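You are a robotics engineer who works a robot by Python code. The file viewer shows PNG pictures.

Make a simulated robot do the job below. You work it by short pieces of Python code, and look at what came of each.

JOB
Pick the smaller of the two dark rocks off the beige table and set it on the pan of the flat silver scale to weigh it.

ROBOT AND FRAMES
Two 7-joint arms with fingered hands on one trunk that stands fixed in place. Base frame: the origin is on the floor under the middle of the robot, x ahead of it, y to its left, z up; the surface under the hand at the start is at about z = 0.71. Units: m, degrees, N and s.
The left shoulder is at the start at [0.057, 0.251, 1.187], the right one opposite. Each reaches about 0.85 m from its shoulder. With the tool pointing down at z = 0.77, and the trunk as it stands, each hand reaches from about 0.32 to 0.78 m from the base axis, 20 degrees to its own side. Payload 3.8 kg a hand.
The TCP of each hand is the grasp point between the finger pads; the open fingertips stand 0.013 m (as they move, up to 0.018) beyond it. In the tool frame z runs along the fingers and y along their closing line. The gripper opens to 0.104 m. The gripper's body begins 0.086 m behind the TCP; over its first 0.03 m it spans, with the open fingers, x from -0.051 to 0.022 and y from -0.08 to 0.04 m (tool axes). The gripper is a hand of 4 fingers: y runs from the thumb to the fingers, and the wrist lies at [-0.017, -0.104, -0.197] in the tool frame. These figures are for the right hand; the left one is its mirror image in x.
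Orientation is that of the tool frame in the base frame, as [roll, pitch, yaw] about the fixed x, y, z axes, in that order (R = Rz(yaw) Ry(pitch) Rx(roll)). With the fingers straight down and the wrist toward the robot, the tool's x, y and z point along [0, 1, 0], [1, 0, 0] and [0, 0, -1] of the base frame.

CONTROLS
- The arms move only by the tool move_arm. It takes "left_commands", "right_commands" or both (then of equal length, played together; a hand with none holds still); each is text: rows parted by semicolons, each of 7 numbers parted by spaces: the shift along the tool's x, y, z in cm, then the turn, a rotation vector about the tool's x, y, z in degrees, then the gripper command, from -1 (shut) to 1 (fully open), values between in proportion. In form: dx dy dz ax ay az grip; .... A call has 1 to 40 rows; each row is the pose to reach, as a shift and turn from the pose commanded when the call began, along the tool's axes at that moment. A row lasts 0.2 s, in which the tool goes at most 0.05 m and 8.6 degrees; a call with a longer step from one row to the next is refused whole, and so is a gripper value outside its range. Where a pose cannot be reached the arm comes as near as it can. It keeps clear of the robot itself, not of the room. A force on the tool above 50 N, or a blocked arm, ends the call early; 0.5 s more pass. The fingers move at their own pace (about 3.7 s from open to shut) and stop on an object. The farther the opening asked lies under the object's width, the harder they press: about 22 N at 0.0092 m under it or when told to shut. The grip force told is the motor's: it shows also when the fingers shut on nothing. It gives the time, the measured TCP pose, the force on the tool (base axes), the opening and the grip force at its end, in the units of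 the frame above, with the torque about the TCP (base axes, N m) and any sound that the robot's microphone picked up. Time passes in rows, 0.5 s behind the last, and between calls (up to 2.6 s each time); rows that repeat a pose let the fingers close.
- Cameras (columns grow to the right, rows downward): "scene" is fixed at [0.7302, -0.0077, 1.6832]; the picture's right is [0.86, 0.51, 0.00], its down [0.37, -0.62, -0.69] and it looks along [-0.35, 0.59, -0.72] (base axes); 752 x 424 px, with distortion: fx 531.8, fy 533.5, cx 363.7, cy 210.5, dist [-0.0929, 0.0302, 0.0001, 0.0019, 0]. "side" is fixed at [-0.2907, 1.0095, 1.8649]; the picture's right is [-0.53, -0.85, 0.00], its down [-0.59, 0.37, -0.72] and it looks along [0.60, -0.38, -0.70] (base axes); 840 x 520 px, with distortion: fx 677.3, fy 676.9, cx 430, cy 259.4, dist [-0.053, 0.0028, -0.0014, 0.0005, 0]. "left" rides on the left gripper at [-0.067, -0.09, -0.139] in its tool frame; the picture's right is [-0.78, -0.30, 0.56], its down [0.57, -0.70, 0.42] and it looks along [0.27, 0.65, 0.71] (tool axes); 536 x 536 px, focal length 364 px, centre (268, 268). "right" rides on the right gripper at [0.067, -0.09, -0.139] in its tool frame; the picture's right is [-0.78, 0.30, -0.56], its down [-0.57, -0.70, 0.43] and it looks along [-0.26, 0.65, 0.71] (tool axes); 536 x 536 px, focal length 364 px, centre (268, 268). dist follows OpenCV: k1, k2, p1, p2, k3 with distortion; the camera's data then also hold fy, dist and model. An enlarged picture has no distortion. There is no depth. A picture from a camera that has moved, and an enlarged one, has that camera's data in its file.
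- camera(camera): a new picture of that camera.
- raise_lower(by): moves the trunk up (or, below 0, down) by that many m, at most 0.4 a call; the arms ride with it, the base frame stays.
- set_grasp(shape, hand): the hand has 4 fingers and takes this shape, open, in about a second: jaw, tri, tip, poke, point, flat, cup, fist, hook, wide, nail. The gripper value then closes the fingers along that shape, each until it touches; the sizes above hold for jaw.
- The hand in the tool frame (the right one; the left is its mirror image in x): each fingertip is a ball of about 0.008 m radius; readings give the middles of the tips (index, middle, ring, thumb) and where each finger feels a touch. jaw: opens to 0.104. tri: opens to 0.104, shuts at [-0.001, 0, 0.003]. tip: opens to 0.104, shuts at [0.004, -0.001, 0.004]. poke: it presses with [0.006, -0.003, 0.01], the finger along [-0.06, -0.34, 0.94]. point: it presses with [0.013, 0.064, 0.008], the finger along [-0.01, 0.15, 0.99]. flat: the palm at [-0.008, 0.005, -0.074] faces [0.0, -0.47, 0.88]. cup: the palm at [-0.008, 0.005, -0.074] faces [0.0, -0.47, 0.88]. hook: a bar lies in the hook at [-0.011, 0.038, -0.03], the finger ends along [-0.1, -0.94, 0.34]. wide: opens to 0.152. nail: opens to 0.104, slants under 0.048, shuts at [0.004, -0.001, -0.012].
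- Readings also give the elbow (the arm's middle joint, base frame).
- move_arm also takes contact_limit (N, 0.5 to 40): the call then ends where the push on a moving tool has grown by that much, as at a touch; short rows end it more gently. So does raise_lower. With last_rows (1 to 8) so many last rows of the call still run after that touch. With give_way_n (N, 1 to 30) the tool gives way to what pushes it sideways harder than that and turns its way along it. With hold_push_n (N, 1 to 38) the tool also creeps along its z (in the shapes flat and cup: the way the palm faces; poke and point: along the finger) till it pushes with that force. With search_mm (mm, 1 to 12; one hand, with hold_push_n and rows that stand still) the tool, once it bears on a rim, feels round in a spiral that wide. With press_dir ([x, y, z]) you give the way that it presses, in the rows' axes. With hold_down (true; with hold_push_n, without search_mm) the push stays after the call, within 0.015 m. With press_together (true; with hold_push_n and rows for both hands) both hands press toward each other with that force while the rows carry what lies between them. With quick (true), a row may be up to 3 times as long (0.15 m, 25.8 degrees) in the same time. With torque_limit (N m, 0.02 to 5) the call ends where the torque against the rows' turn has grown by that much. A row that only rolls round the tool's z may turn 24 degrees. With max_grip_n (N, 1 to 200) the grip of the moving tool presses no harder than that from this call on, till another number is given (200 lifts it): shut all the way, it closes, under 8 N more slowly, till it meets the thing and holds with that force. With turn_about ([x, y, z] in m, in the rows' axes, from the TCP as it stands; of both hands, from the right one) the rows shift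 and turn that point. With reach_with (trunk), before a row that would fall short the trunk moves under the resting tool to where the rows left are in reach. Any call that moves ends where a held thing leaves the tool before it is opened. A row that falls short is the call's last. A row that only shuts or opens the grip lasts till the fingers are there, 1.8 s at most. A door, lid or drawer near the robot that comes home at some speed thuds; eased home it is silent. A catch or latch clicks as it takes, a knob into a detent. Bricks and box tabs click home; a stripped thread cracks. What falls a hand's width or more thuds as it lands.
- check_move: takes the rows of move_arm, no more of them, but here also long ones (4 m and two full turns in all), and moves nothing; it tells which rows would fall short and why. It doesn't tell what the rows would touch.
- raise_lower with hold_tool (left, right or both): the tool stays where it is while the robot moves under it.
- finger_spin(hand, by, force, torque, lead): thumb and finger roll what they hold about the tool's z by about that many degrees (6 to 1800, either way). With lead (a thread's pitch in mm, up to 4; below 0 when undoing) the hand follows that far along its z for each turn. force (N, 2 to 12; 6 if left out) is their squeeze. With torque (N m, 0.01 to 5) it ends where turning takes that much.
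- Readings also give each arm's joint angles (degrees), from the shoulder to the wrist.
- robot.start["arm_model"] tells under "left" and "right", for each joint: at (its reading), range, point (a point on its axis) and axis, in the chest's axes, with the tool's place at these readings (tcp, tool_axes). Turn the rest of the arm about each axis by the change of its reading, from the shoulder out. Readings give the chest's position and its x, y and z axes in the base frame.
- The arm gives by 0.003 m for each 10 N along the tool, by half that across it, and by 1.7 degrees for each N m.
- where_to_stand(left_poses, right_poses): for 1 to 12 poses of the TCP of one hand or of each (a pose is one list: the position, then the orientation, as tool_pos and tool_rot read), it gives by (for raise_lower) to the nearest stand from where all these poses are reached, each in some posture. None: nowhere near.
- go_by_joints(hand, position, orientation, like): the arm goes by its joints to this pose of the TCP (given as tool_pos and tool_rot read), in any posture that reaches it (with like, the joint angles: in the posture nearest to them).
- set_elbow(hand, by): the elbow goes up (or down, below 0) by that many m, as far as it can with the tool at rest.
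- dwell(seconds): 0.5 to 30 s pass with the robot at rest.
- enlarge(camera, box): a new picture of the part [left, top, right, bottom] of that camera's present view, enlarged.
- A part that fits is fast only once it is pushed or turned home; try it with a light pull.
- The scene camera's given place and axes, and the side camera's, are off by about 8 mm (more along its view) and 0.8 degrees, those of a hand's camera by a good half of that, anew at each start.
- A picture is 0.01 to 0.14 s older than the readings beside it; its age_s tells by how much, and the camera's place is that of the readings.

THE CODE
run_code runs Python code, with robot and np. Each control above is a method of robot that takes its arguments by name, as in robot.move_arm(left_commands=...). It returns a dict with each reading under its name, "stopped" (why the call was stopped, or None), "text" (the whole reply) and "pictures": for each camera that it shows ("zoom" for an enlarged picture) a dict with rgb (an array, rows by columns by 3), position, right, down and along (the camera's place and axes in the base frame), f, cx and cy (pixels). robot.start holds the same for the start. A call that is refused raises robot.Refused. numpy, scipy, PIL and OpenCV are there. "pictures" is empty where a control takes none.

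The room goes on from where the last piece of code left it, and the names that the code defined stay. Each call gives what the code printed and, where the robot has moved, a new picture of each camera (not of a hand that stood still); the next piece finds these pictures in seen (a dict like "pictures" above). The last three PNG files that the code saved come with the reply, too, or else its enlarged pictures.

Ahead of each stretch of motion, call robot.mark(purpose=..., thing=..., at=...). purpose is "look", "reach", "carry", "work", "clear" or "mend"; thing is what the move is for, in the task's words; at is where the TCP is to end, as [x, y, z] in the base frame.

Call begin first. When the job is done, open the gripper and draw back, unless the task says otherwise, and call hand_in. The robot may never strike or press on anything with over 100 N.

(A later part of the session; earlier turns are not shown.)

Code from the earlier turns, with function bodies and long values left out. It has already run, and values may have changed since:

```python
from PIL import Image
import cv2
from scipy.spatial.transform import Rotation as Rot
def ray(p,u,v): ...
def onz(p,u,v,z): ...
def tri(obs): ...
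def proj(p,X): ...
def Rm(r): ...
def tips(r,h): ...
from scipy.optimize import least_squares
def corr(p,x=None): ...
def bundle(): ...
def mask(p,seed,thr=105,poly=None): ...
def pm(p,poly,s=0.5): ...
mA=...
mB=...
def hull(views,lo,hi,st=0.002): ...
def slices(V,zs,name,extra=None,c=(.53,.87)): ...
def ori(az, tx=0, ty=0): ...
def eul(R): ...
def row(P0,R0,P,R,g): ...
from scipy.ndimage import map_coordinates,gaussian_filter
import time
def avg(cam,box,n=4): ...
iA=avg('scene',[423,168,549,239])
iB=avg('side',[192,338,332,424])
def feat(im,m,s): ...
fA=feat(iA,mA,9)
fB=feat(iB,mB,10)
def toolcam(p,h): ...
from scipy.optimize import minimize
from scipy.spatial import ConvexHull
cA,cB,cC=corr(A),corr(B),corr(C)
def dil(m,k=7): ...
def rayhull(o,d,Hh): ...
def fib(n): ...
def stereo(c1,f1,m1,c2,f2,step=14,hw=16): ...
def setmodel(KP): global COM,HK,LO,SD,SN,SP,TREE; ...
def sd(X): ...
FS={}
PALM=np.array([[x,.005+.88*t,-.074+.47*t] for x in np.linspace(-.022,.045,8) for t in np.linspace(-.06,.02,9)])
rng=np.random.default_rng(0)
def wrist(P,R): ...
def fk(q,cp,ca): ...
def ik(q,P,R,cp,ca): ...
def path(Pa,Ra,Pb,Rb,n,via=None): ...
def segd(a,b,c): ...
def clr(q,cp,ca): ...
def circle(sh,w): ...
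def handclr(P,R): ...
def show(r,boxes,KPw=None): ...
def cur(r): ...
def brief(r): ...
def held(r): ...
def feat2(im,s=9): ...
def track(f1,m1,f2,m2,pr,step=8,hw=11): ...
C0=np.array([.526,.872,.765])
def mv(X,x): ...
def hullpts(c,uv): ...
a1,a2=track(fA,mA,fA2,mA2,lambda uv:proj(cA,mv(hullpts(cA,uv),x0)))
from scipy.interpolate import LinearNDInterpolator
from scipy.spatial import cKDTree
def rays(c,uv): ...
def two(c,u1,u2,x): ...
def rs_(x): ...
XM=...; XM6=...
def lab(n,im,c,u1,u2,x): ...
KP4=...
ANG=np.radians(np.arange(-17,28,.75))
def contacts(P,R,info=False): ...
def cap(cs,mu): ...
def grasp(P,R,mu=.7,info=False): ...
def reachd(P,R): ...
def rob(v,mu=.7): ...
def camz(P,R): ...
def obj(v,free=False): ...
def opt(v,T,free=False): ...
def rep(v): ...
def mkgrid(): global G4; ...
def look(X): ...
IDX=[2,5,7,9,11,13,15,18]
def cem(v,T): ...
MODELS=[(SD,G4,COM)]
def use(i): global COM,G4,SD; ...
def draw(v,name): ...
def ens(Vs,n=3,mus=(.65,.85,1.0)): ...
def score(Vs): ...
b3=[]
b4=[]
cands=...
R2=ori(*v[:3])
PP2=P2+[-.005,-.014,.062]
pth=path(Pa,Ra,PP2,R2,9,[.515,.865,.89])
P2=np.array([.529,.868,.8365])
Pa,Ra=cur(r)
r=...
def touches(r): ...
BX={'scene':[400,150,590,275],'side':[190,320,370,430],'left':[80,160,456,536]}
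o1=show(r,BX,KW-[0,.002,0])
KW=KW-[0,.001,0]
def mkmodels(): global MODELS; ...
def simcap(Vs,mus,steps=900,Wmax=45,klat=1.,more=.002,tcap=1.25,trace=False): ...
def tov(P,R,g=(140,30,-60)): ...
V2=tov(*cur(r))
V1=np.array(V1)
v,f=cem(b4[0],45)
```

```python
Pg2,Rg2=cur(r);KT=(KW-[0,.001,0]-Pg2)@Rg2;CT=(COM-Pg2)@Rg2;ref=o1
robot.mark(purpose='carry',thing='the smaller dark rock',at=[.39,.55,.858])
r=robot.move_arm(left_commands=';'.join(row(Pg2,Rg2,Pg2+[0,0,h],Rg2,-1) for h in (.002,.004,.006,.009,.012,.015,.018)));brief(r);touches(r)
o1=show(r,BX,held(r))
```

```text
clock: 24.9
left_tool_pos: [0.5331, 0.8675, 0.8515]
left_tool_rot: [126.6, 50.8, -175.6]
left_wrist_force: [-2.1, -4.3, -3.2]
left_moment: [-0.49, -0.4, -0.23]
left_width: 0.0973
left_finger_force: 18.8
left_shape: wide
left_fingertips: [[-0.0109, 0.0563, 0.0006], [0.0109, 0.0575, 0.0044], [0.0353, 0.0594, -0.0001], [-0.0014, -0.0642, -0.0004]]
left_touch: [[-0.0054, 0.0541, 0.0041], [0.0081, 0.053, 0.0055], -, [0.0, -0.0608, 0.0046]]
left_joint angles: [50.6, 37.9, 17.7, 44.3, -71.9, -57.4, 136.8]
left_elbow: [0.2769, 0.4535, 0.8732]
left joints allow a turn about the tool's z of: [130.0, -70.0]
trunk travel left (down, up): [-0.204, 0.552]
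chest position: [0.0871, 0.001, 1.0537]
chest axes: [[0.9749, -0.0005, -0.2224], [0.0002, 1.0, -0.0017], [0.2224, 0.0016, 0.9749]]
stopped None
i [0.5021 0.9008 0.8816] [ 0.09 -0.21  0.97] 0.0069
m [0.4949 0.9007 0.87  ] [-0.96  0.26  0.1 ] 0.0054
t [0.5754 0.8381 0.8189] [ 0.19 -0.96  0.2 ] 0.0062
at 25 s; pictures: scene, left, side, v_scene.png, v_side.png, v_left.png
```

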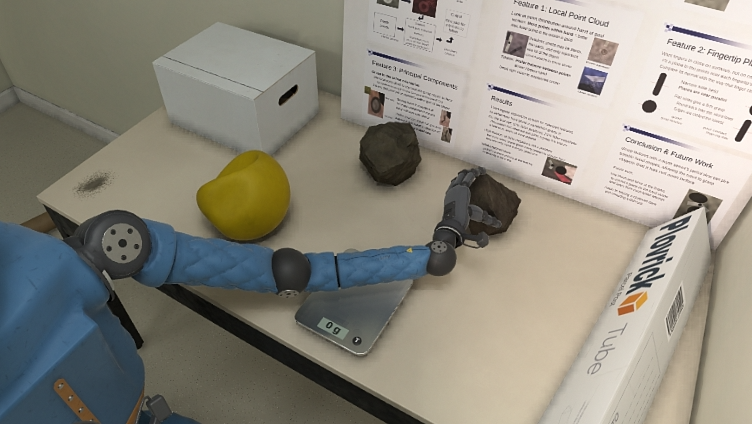

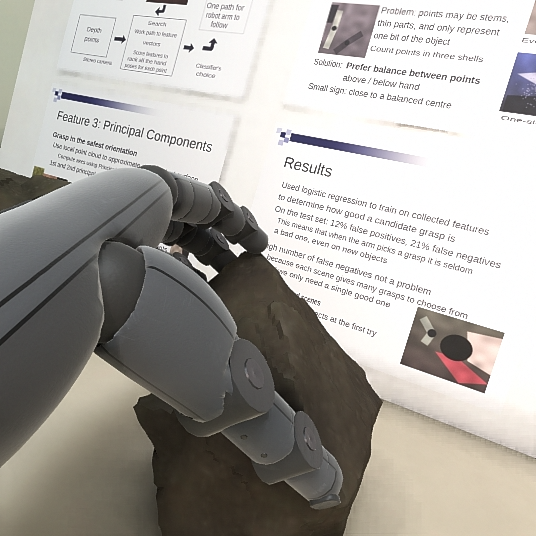

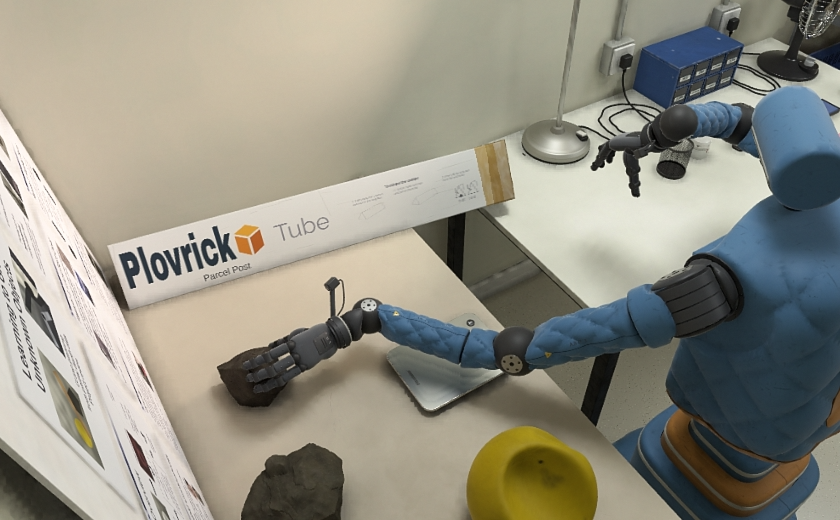

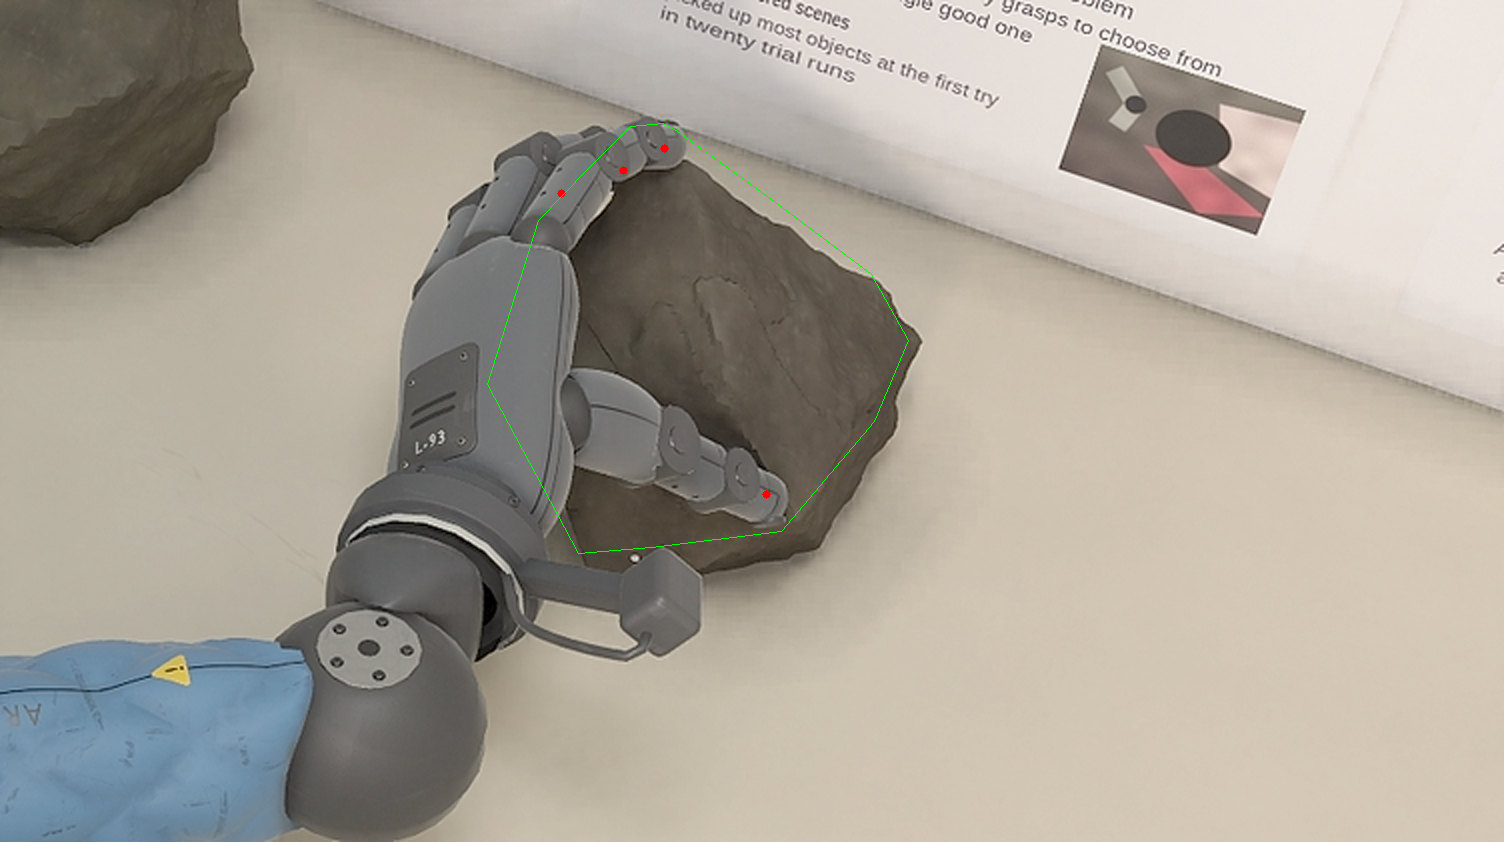

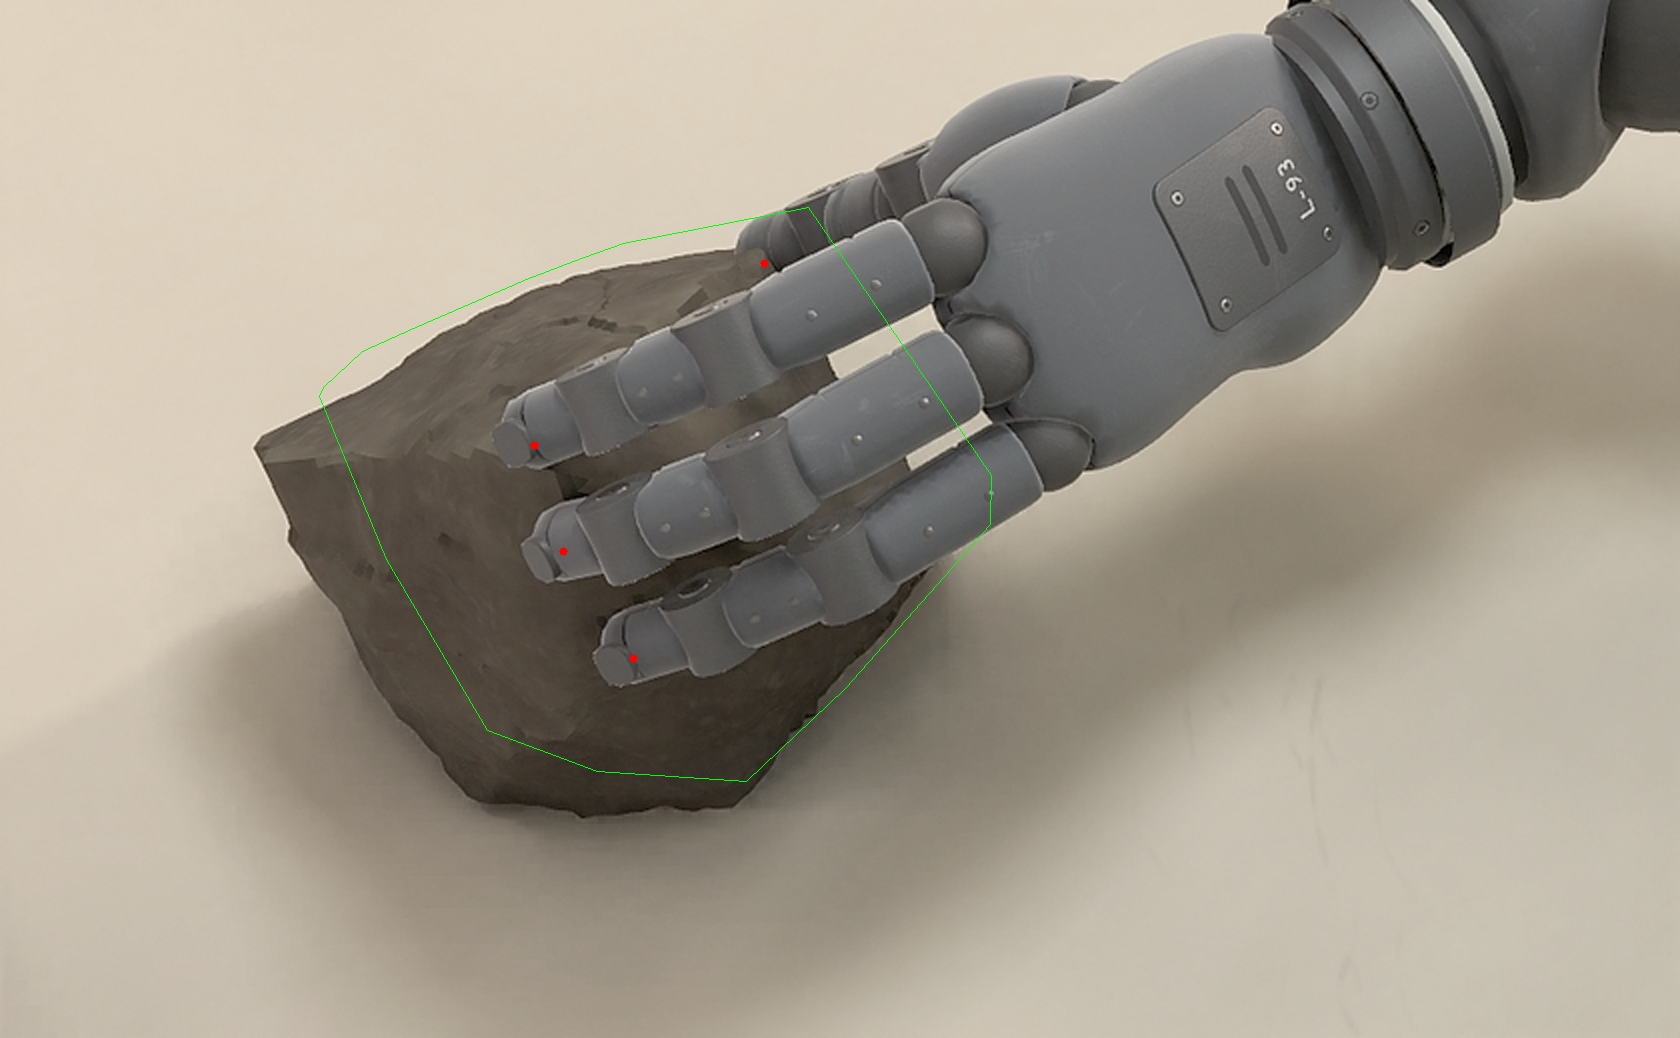

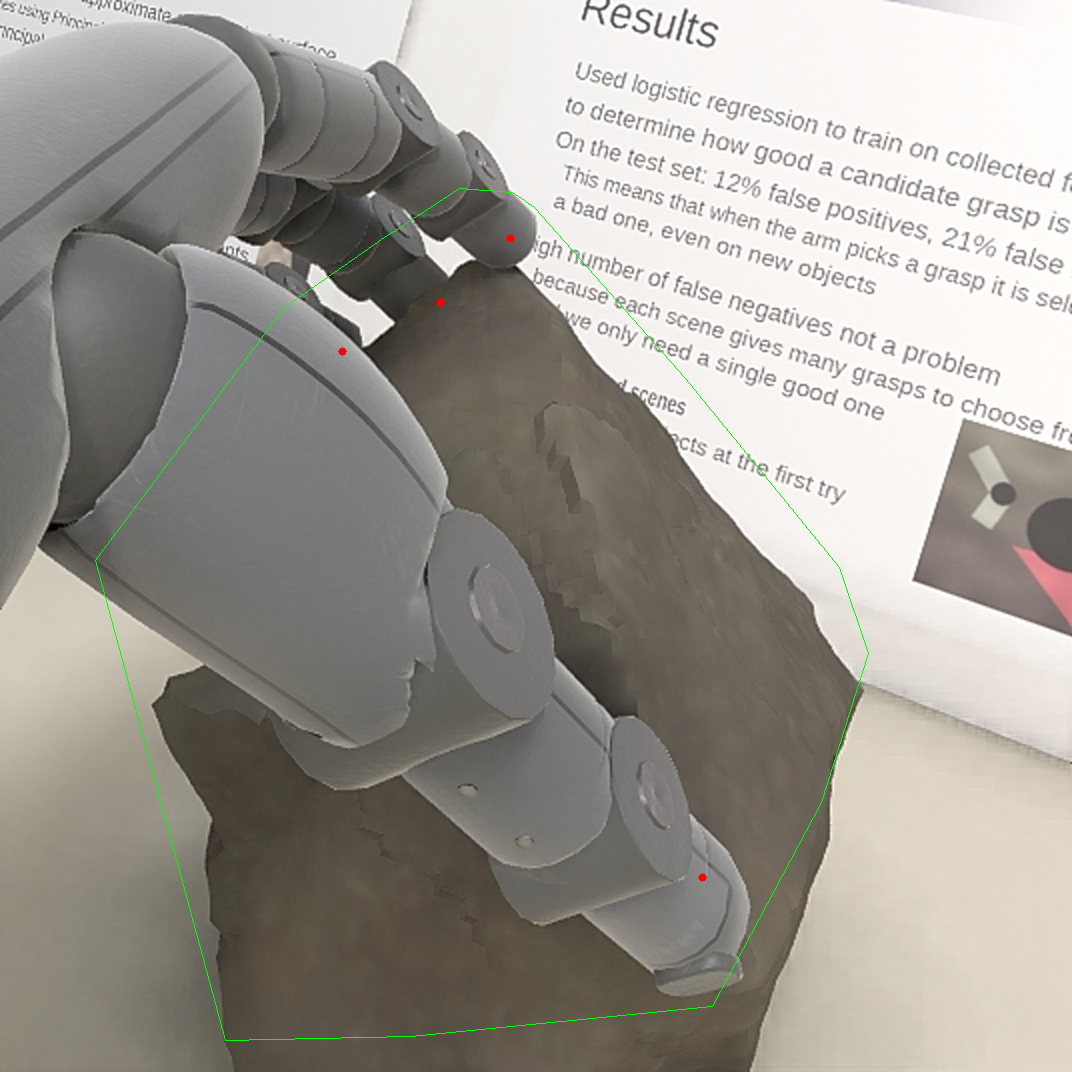

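```python
o1=show(r,{'scene':[423,168,549,239],'side':[192,338,332,424],'left':[80,160,456,536]},[])
XAo,eA=two(cA,a1,a2,XM6);kA=abs(eA)<.0003;XAo=XAo[kA];aA=a1[kA]
def locate(x0,box=[423,168,549,239],dof=3):
    p=robot.enlarge(camera='scene',box=box)['pictures']['zoom'];p['cam']='scene';c=corr(p);im=avg('scene',box,4);f2,m2=feat2(im)
    I_=LinearNDInterpolator(aA,XAo);uv=np.stack(np.meshgrid(np.arange(180,560,2.),np.arange(20,400,2.)),-1).reshape(-1,2);uv=uv[cKDTree(aA).query(uv)[0]<7];X=I_(uv);k=~np.isnan(X[:,0]);X=X[k];uv=uv[k]
    x=np.array(x0,float)
    for sg in (4,2,.7):
        a=map_coordinates(gaussian_filter(fA,sg),uv.T[::-1],order=1);g=gaussian_filter(f2,sg)
        def cost(y):
            b=map_coordinates(g,proj(c,mv(X,np.r_[y[:2],0,0,0,y[2]*20])).T[::-1],order=1);return -a@b/np.linalg.norm(a)/(np.linalg.norm(b)+1e-6)
        y=np.r_[x[:2],x[5]/20]
        if sg==4: y=min((y+[i,j,k] for i in np.arange(-.008,.0081,.002) for j in np.arange(-.008,.0081,.002) for k in np.arange(-.006,.0061,.002)),key=cost)
        s=minimize(cost,y,method='Nelder-Mead',options=dict(initial_simplex=np.vstack([y,y+np.eye(3)*.001]),xatol=1e-5));x=np.r_[s.x[:2],0,0,0,s.x[2]*20]
    print('ncc',-s.fun,x,np.degrees(x[5]));return x
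XM2=locate([.013,.008,0,0,0,.22])
```

```text
ncc 0.4392413794994354 [0.0139 0.0074 0.     0.     0.     0.2049] 11.741194947403628
at 25 s; pictures: v_scene.png, v_side.png, v_left.png
```

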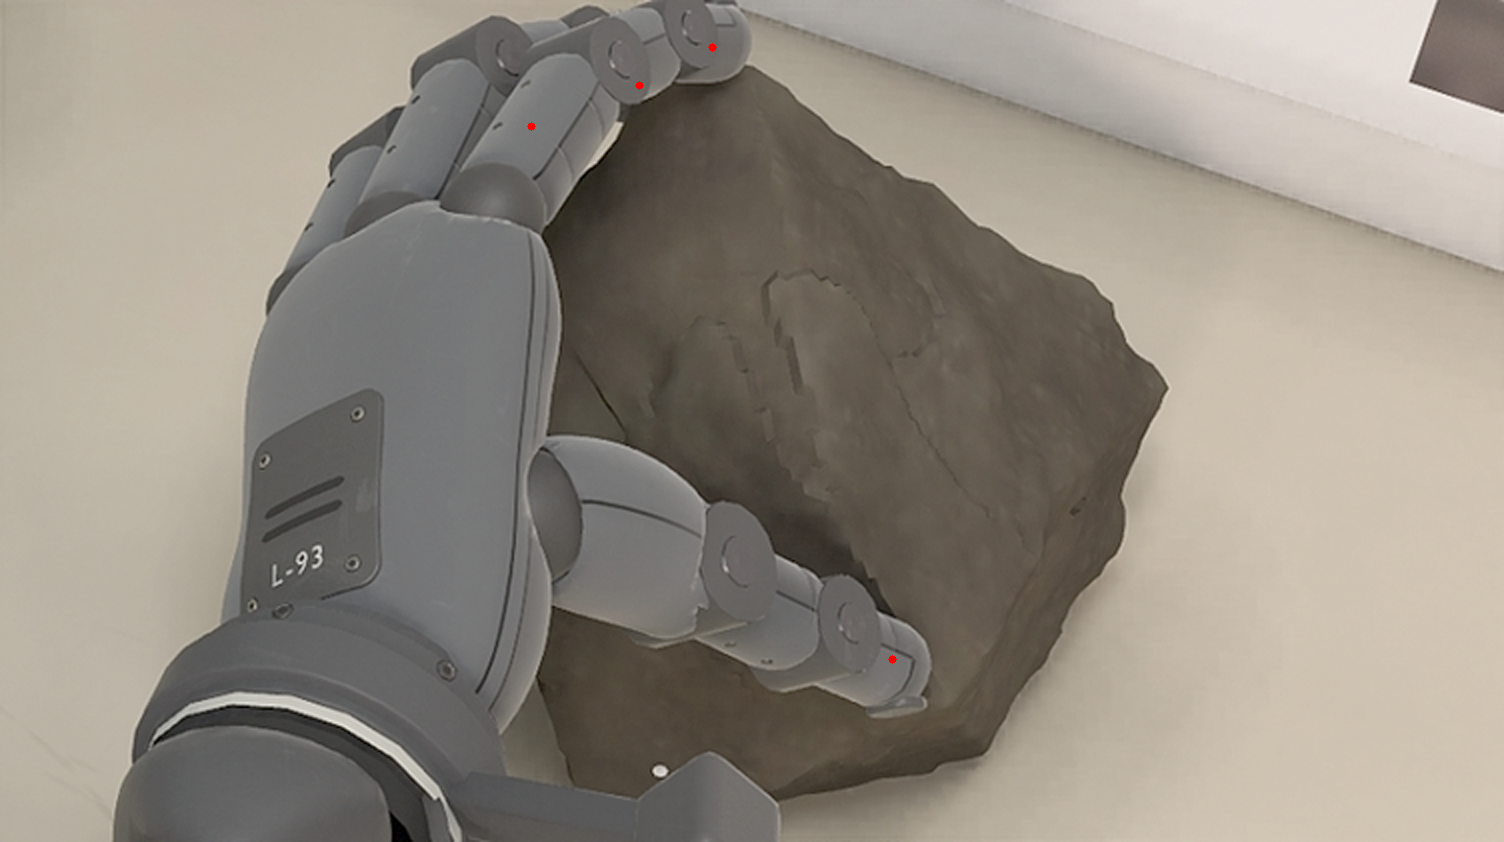

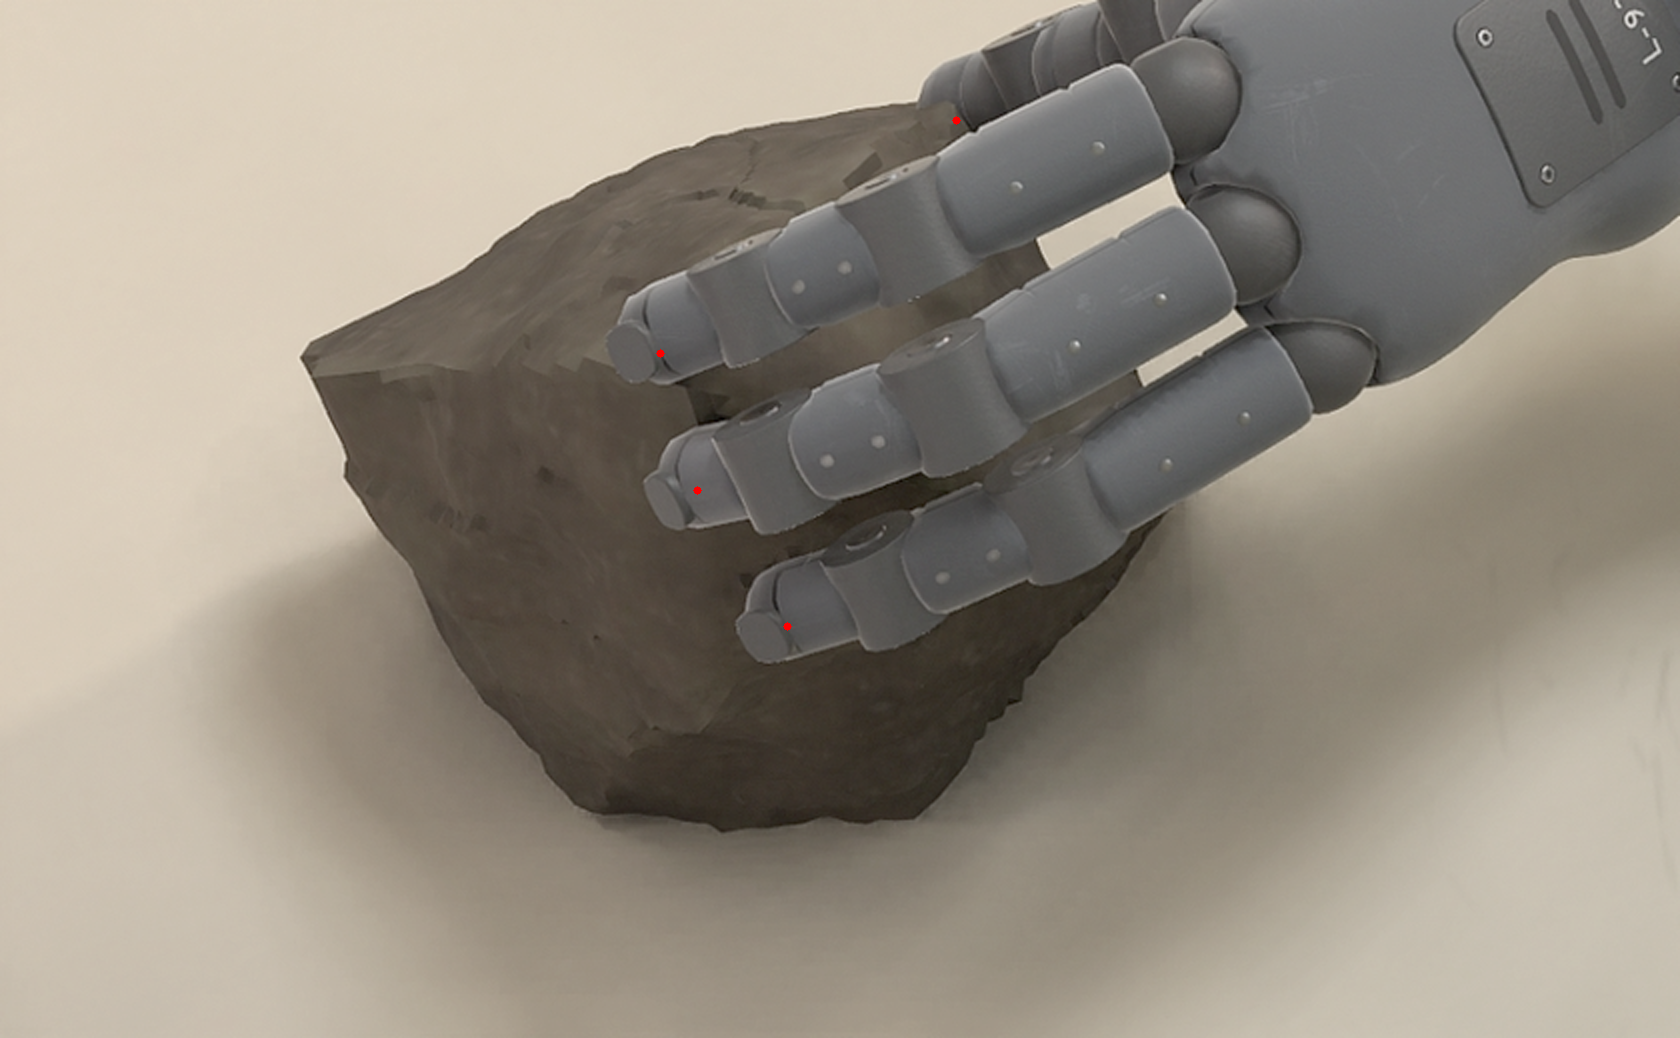

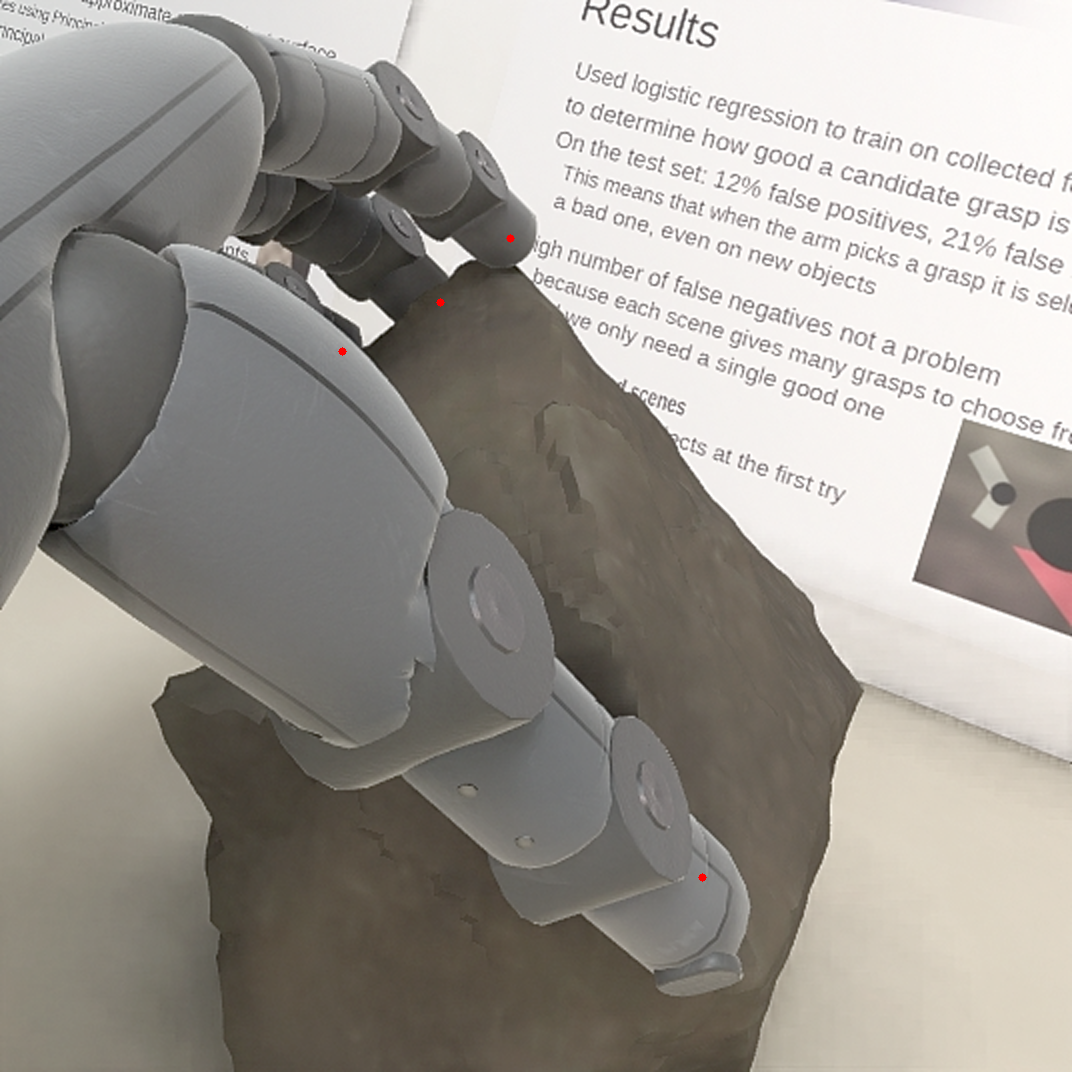

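```python
iA3=avg('scene',[423,168,549,239],8);iB3=avg('side',[192,338,332,424],8)
fA3,mA3=feat2(iA3);fB3,mB3=feat2(iB3,10)
def moved(c,x):
    R=Rot.from_rotvec(x[3:]).as_matrix();q=dict(c);q['position']=(c['position']-C0-x[:3])@R+C0
    for k in('right','down','along'):q[k]=c[k]@R
    return q
HK=ConvexHull(KP4)
a3,a4=track(fA,mA,fA3,mA3,lambda uv:proj(cA,mv(hullpts(cA,uv),XM2)))
b3_,b4_=track(fB,mB,fB3,mB3,lambda uv:proj(cB,mv(hullpts(cB,uv),XM2)))
dd,ii=cKDTree(aA).query(a3);k=dd<.1
def rs_(x):
    x=np.r_[x[:2],0,0,0,x[2]] if len(x)==3 else x
    return np.r_[.5*(proj(cA,mv(XAo[ii[k]],x))-a4[k]).ravel(),two(cA,a3,a4,x)[1]/.00037,two(cB,b3_,b4_,x)[1]/.00032]
s=least_squares(rs_,XM2,loss='soft_l1',f_scale=.3,x_scale=.01);print(len(a3),len(b3_),s.x,np.median(abs(s.fun)));XM26=s.x
sBB=stereo(cB,fB,mB,moved(cB,XM26),fB3,step=16,hw=14);sAA=stereo(cA,fA,mA,moved(cA,XM26),fA3,step=14,hw=10)
for n,s,im in (('BB',sBB,iB),('AA',sAA,iA)):
    im=cv2.resize((255*(im/255)**.5).astype(np.uint8),None,fx=3,fy=3)
    for q in s:
        if q[0]>.7:
            for j,c in enumerate(((255,255,0),(0,255,0),(0,0,255))): cv2.putText(im,'%d'%(q[1+j]*1000),(int(q[7]*3-12),int(q[8]*3-8+12*j)),0,.42,c)
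    Image.fromarray(im[:,450:2000]).save('s'+n+'.png')
p=ref['left'];Image.fromarray(cv2.resize(np.clip(255*(p['rgb']/130.)**.8,0,255).astype(np.uint8),None,fx=2,fy=2)).save('refl.png')
```

```text
504 253 [0.0138 0.0071 0.0006 0.002  0.0009 0.1959] 0.32189089792470055
at 25 s; pictures: sBB.png, sAA.png, refl.png
```

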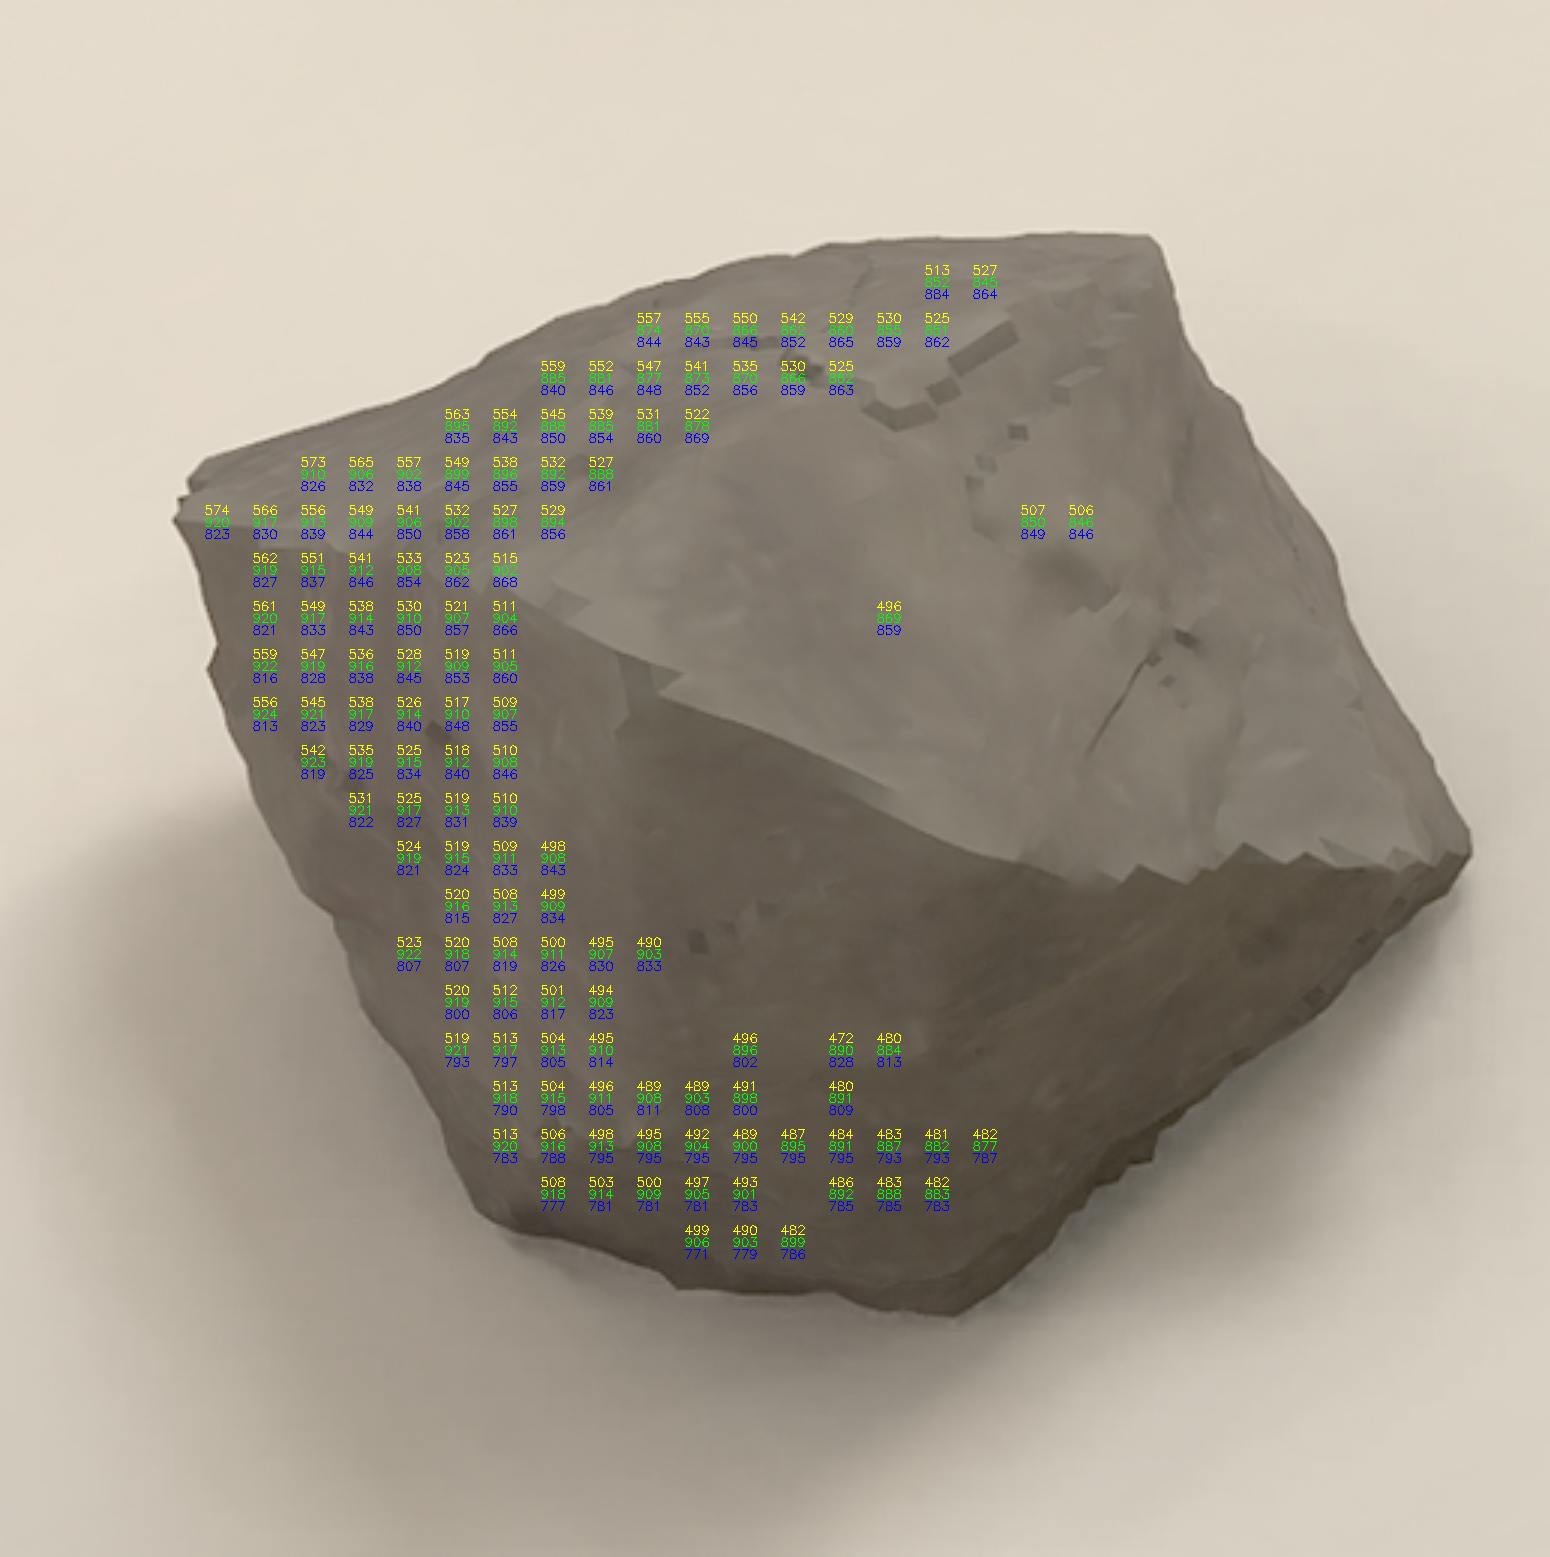

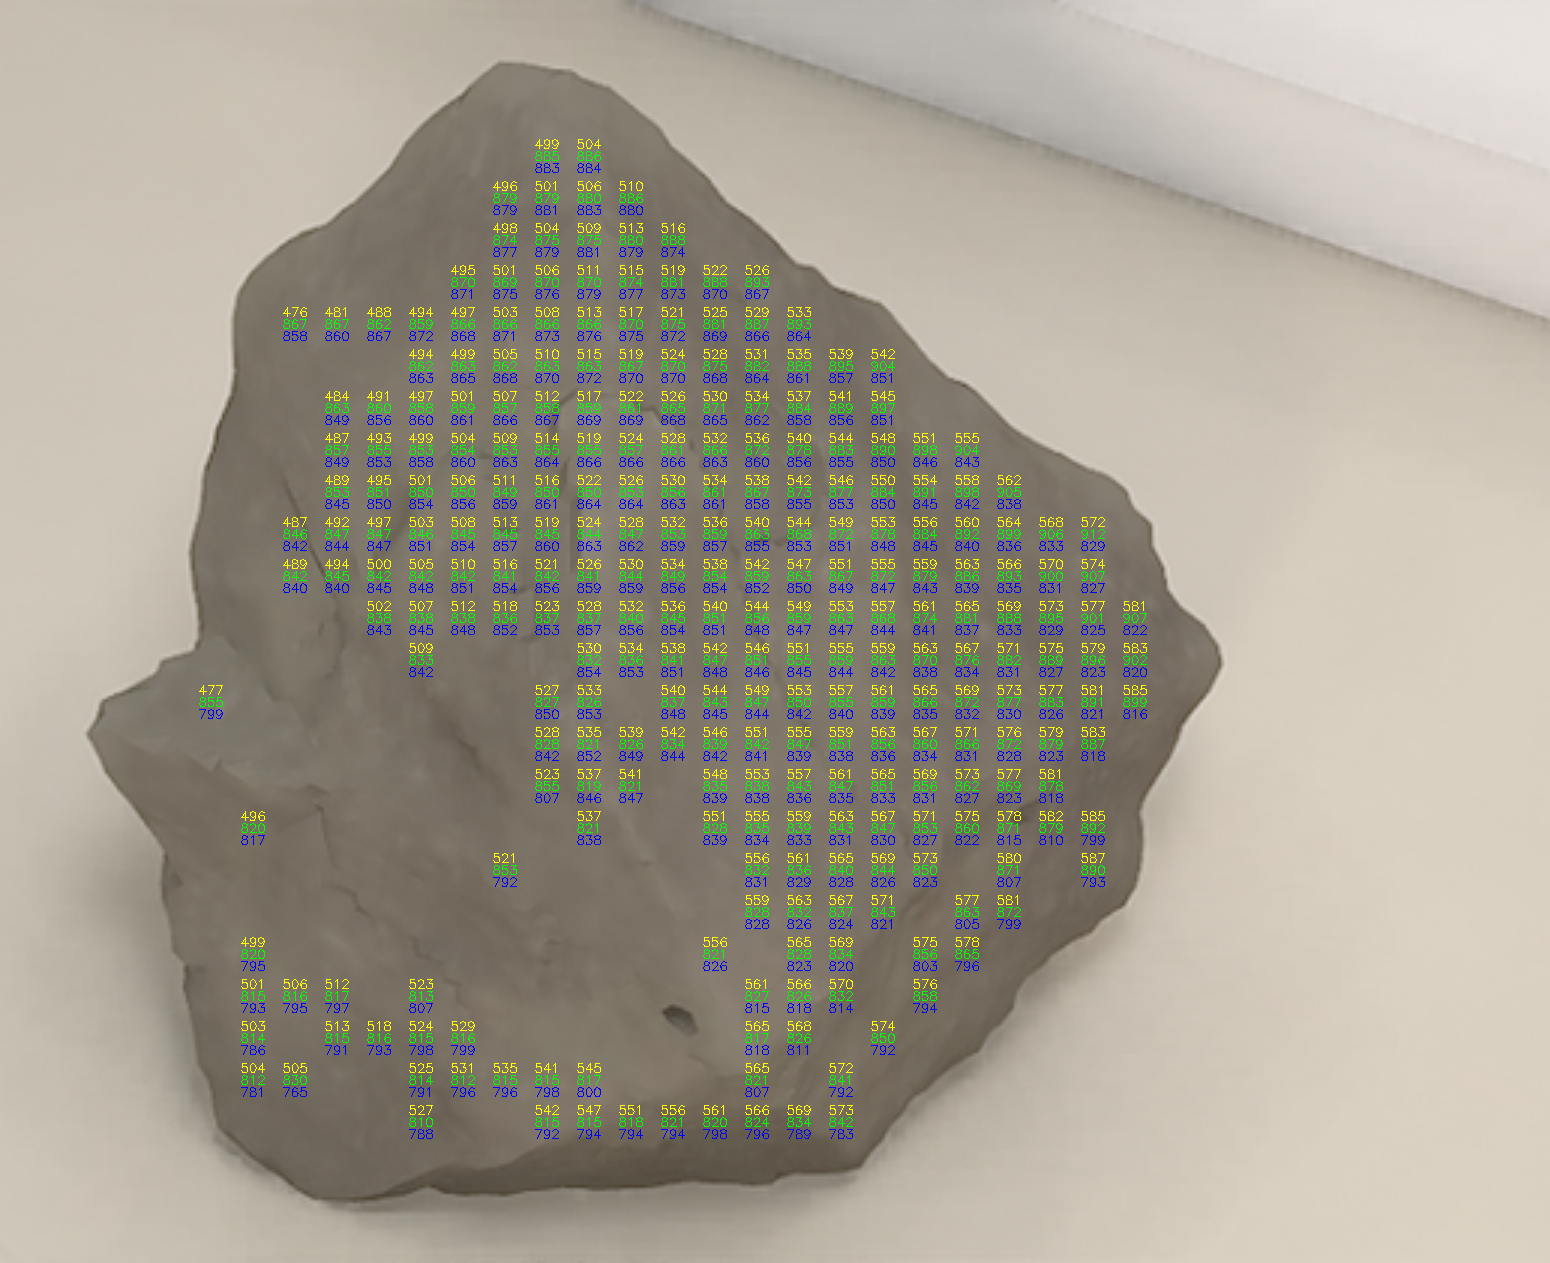

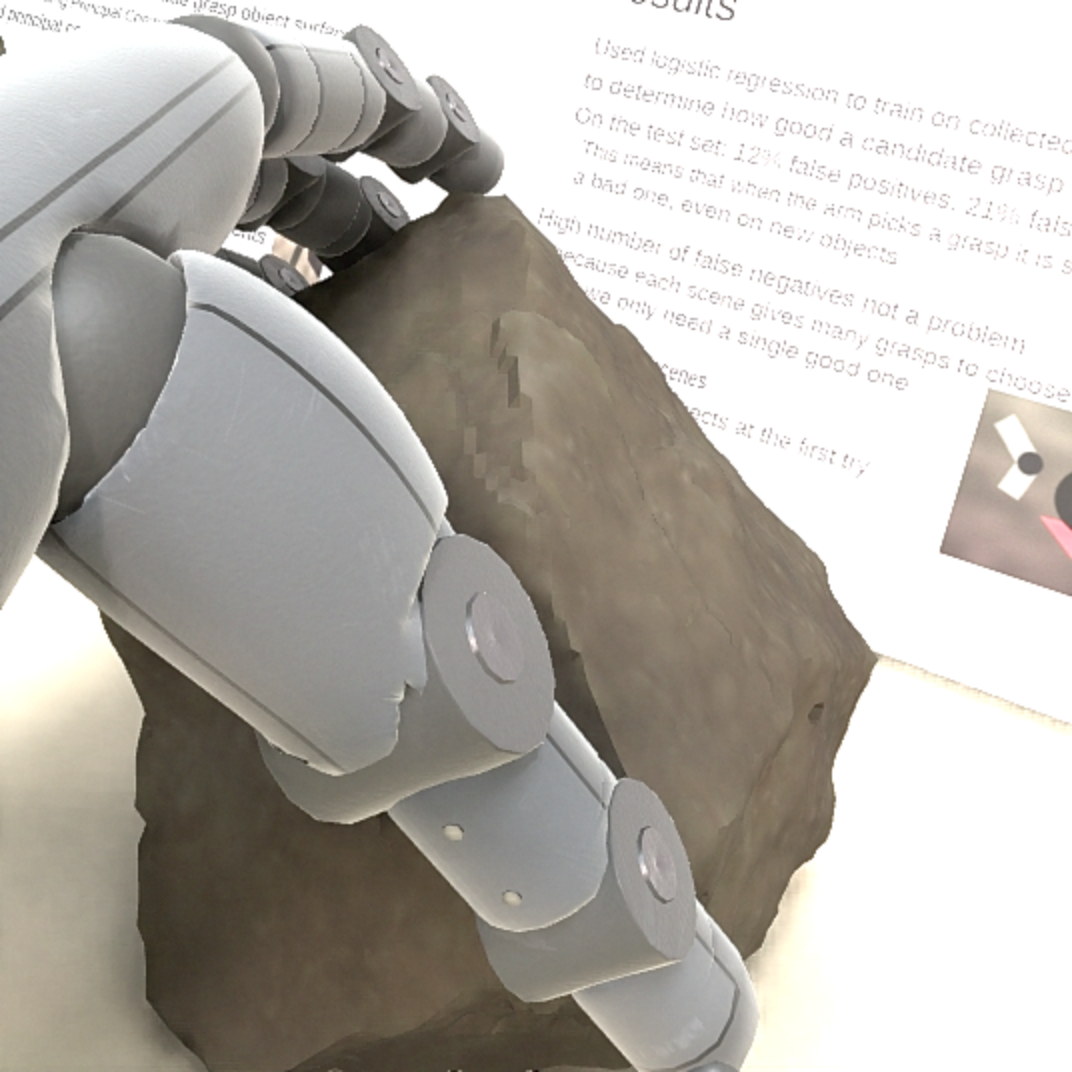

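```python
cl=moved(corr(ref['left']),XM)
for a,y in (((147,995),.816),((140,890),.82),((135,805),.822),((205,1065),.813),((143,715),.826)):
    o,d=ray(cl,a[0]/2,a[1]/2);print(o+d*(y-o[1])/d[1])
KP5=np.vstack([KP4,np.array([[561,820,798],[566,824,796],[547,816,794],[533,827,850],[556,925,813],[542,923,819],[524,844,862],[500,816,774],[496,820,783],[504,815,767],[570,832,814],[568,826,811],[504,884,883]])/1000])
KW=KP5.copy();mkmodels()
def simcap(Vs,mus,steps=600,Wmax=45,klat=1.,share=0.,tcap=1.25,trace=False,gs=None):
    ok=[];Q0=[];PS=[];AX=[];AY=[];KK=[];YT=[];TH=[]
    for v in Vs:
        P=np.array(v[3:6]);R=ori(*v[:3]);cs=contacts(P,R);ok.append(cs is not None)
        if cs is None: continue
        yc={c[0]:abs(FS[c[0]][0][np.argmin(abs(np.degrees(ANG)-c[6])),-1,1]) for c in cs};q=[];ax=[];ay=[];kk=[];yt=[]
        yf=max(y for k,y in yc.items() if k!='t')
        for k in 'timr':
            y0=yc[k] if k=='t' else yf-min(yf-yc.get(k,0),.002+.008*share)
            Q,rr,K,s=FS[k];i=np.argmin(abs(abs(Q[:,-1,1])-y0));q.append((Q[i][IDX]-K)@R.T);kk.append(P+R@K);ax.append(s*R[:,0]);yt.append(abs(Q[i,-1,1])-y0)
            a=np.cross(q[-1][-1],ax[-1]);ay.append(a/np.linalg.norm(a))
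        Q0.append(q);AX.append(ax);AY.append(ay);KK.append(kk);YT.append(yt);PS.append(P+PALM[[3,6,8,30,33,35,66,69,71]]@R.T)
    ok=np.array(ok);out=np.zeros(len(Vs))
    if not ok.any(): return out
    Q0,AX,AY,KK,PS,YT=map(np.array,(Q0,AX,AY,KK,PS,YT));N=len(Q0);mu=np.broadcast_to(mus,len(Vs))[ok][:,None]
    gv=np.array([0,0,-1.]) if gs is None else np.array(gs)[ok]
    rad=np.r_[np.concatenate([FS[k][1][IDX] for k in 'timr']),np.zeros(9)]
    L=np.array([.1,.086,.086,.086]);kq=np.array([1700,1500,1500,1500])*L*L;tm=np.array([22,18,18,18])*L*tcap;kl=klat*np.array([2000,3000,3000,3000])*L*L;pace=np.array([1,.6,.6,.6])
    th=np.zeros((N,4,2));thd=th.copy();x=np.zeros((N,3));vv=x.copy();w=x.copy();Rr=np.tile(np.eye(3),(N,1,1));ft=np.zeros((N,41,3));Xp=None;fail=np.full(N,float(Wmax));dt=.004;sq=np.zeros((N,1));lim=1
    for it in range(steps):
        W=max(0,(it-110)/(steps-110))*Wmax
        rv=(AX*th[...,:1]+AY*th[...,1:])[:,:,None];c1=np.cross(rv,Q0);Qw=Q0+c1+.5*np.cross(rv,c1)
        X=np.concatenate([(KK[:,:,None]+Qw).reshape(N,32,3),PS],1);rel=X-(COM+x)[:,None];Xl=rel@Rr
        d,n=look(Xl+COM);fn=np.maximum(rad-d,0)*7000
        if it==110: lim=sq+.012
        sq=np.minimum(lim,sq+np.clip((21.5-fn[:,:8].sum(1))*.00004,0,.0003)[:,None])
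        if Xp is not None: ft+=7000*(Xl-Xp+np.cross((w[:,None]@Rr)*dt,n)*rad[:,None])
        Xp=Xl;ft-=n*np.sum(ft*n,-1,keepdims=True);ft*=.997*np.minimum(1,mu*fn/(np.linalg.norm(ft,axis=-1)+1e-9))[...,None]
        Rt=Rr.transpose(0,2,1);f=(ft-n*fn[...,None])@Rt;off=-(n*rad[:,None])@Rt
        vv+=dt*((f.sum(1)+gv*W)/1.5-25*vv);w+=dt*(np.cross(rel+off,f).sum(1)/.004-25*w);x+=dt*vv;Rr=Rot.from_rotvec(w*dt).as_matrix()@Rr
        m=-np.cross(Qw+off[:,:32].reshape(N,4,8,3),f[:,:32].reshape(N,4,8,3)).sum(2)
        tq=np.stack([np.sum(m*AX,-1)+np.clip(kq*((YT+sq*pace)/(.92*L)-th[...,0]),-tm,tm),np.sum(m*AY,-1)-np.clip(kl*th[...,1],-tm,tm)],-1)
        thd+=dt*(tq/(.4*L*L)[:,None]-60*thd);th+=dt*thd
        bad=(np.linalg.norm(x,axis=1)>.017)|(np.trace(Rr,axis1=1,axis2=2)<1+2*np.cos(.28));fail=np.where(bad,np.minimum(fail,W),fail)
        if trace and it>=110 and (it-110)%54==0 and not bad[0]: print('  W %.0f'%W,(x[0]*1000).round(),Rot.from_matrix(Rr[0]).as_rotvec(degrees=True).round(),fn[0,:32].reshape(4,8).sum(1).round(),np.linalg.norm(ft[0,:32].reshape(4,8,3).sum(1),axis=1).round())
    out[ok]=fail;return out
def canon(v,x): return np.r_[v[0]-np.degrees(x[5]),v[1:3],(v[3:6]-C0-x[:3])@Rot.from_rotvec(x[3:]).as_matrix()+C0]
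def world(v,x): return np.r_[v[0]+np.degrees(x[5]),v[1:3],mv(v[3:6],x)]
T1=canon(V1,XM);T2=canon(V2,XM)
for v in [T1,T2,canon(b3[1],XM)-[0,0,0,0,.002,0],canon(b3[2],XM)-[0,0,0,0,.002,0]]: print(v,simcap([v]*4,np.array([.5,.7,.9,1.1])).round(1),simcap([v]*4,np.array([.5,.7,.9,1.1]),share=1).round(1))
L_=[];t=time.time()
while time.time()-t<40 and len(L_)<12000:
    o=(rng.uniform(-180,180),rng.uniform(-35,60),rng.uniform(-90,90));R=ori(*o)
    P=COM+R@[rng.uniform(-.03,.018),rng.uniform(-.012,.012),rng.uniform(-.03,.012)]
    if wrist(P,R)[2]<.825 or camz(P,R)<.795: continue
    cs=contacts(P,R)
    if cs is not None and min(cs[0][2]@c[2] for c in cs[1:])<-.75 and cs[0][2][2]+np.mean([c[2][2] for c in cs[1:]])<.6:L_.append([*o,*P])
L_=np.array(L_);print(len(L_))
```

```text
[0.4987 0.816  0.7644]
[0.4919 0.82   0.7754]
[0.4871 0.822  0.786 ]
[0.5111 0.813  0.7621]
[0.483 0.826 0.797]
0.0008168525000000002 [0.5261 0.8719 0.8103] 65933
0.0007965476576059367 [0.5263 0.8713 0.8111] 65848
0.0008101722769035833 [0.526  0.8718 0.8108] 64765
0.000792418490737968 [0.5263 0.8719 0.8101] 64357
0.0007903397394808918 [0.5268 0.8721 0.8104] 65114
[ 93.9915   8.     -44.5      0.5242   0.8757   0.8409] [ 9.8 16.6 25.3 34. ] [12.9 21.  29.1 37. ]
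[137.2636  31.3596 -64.6392   0.5263   0.8677   0.8363] [ 6.1 10.1 14.  20.3] [ 8.8 17.  19.7 21.7]
[116.0613  -1.0768 -79.3682   0.5283   0.8796   0.819 ] [13.7 22.6 31.2 39.4] [16.4 25.9 35.5 45. ]
[-31.7912   3.0868  53.3303   0.5193   0.8568   0.7865] [16.  18.6 20.7 22.1] [16.6 19.7 22.2 24.2]
9249
at 25 s; pictures: none, as the robot has not moved
```

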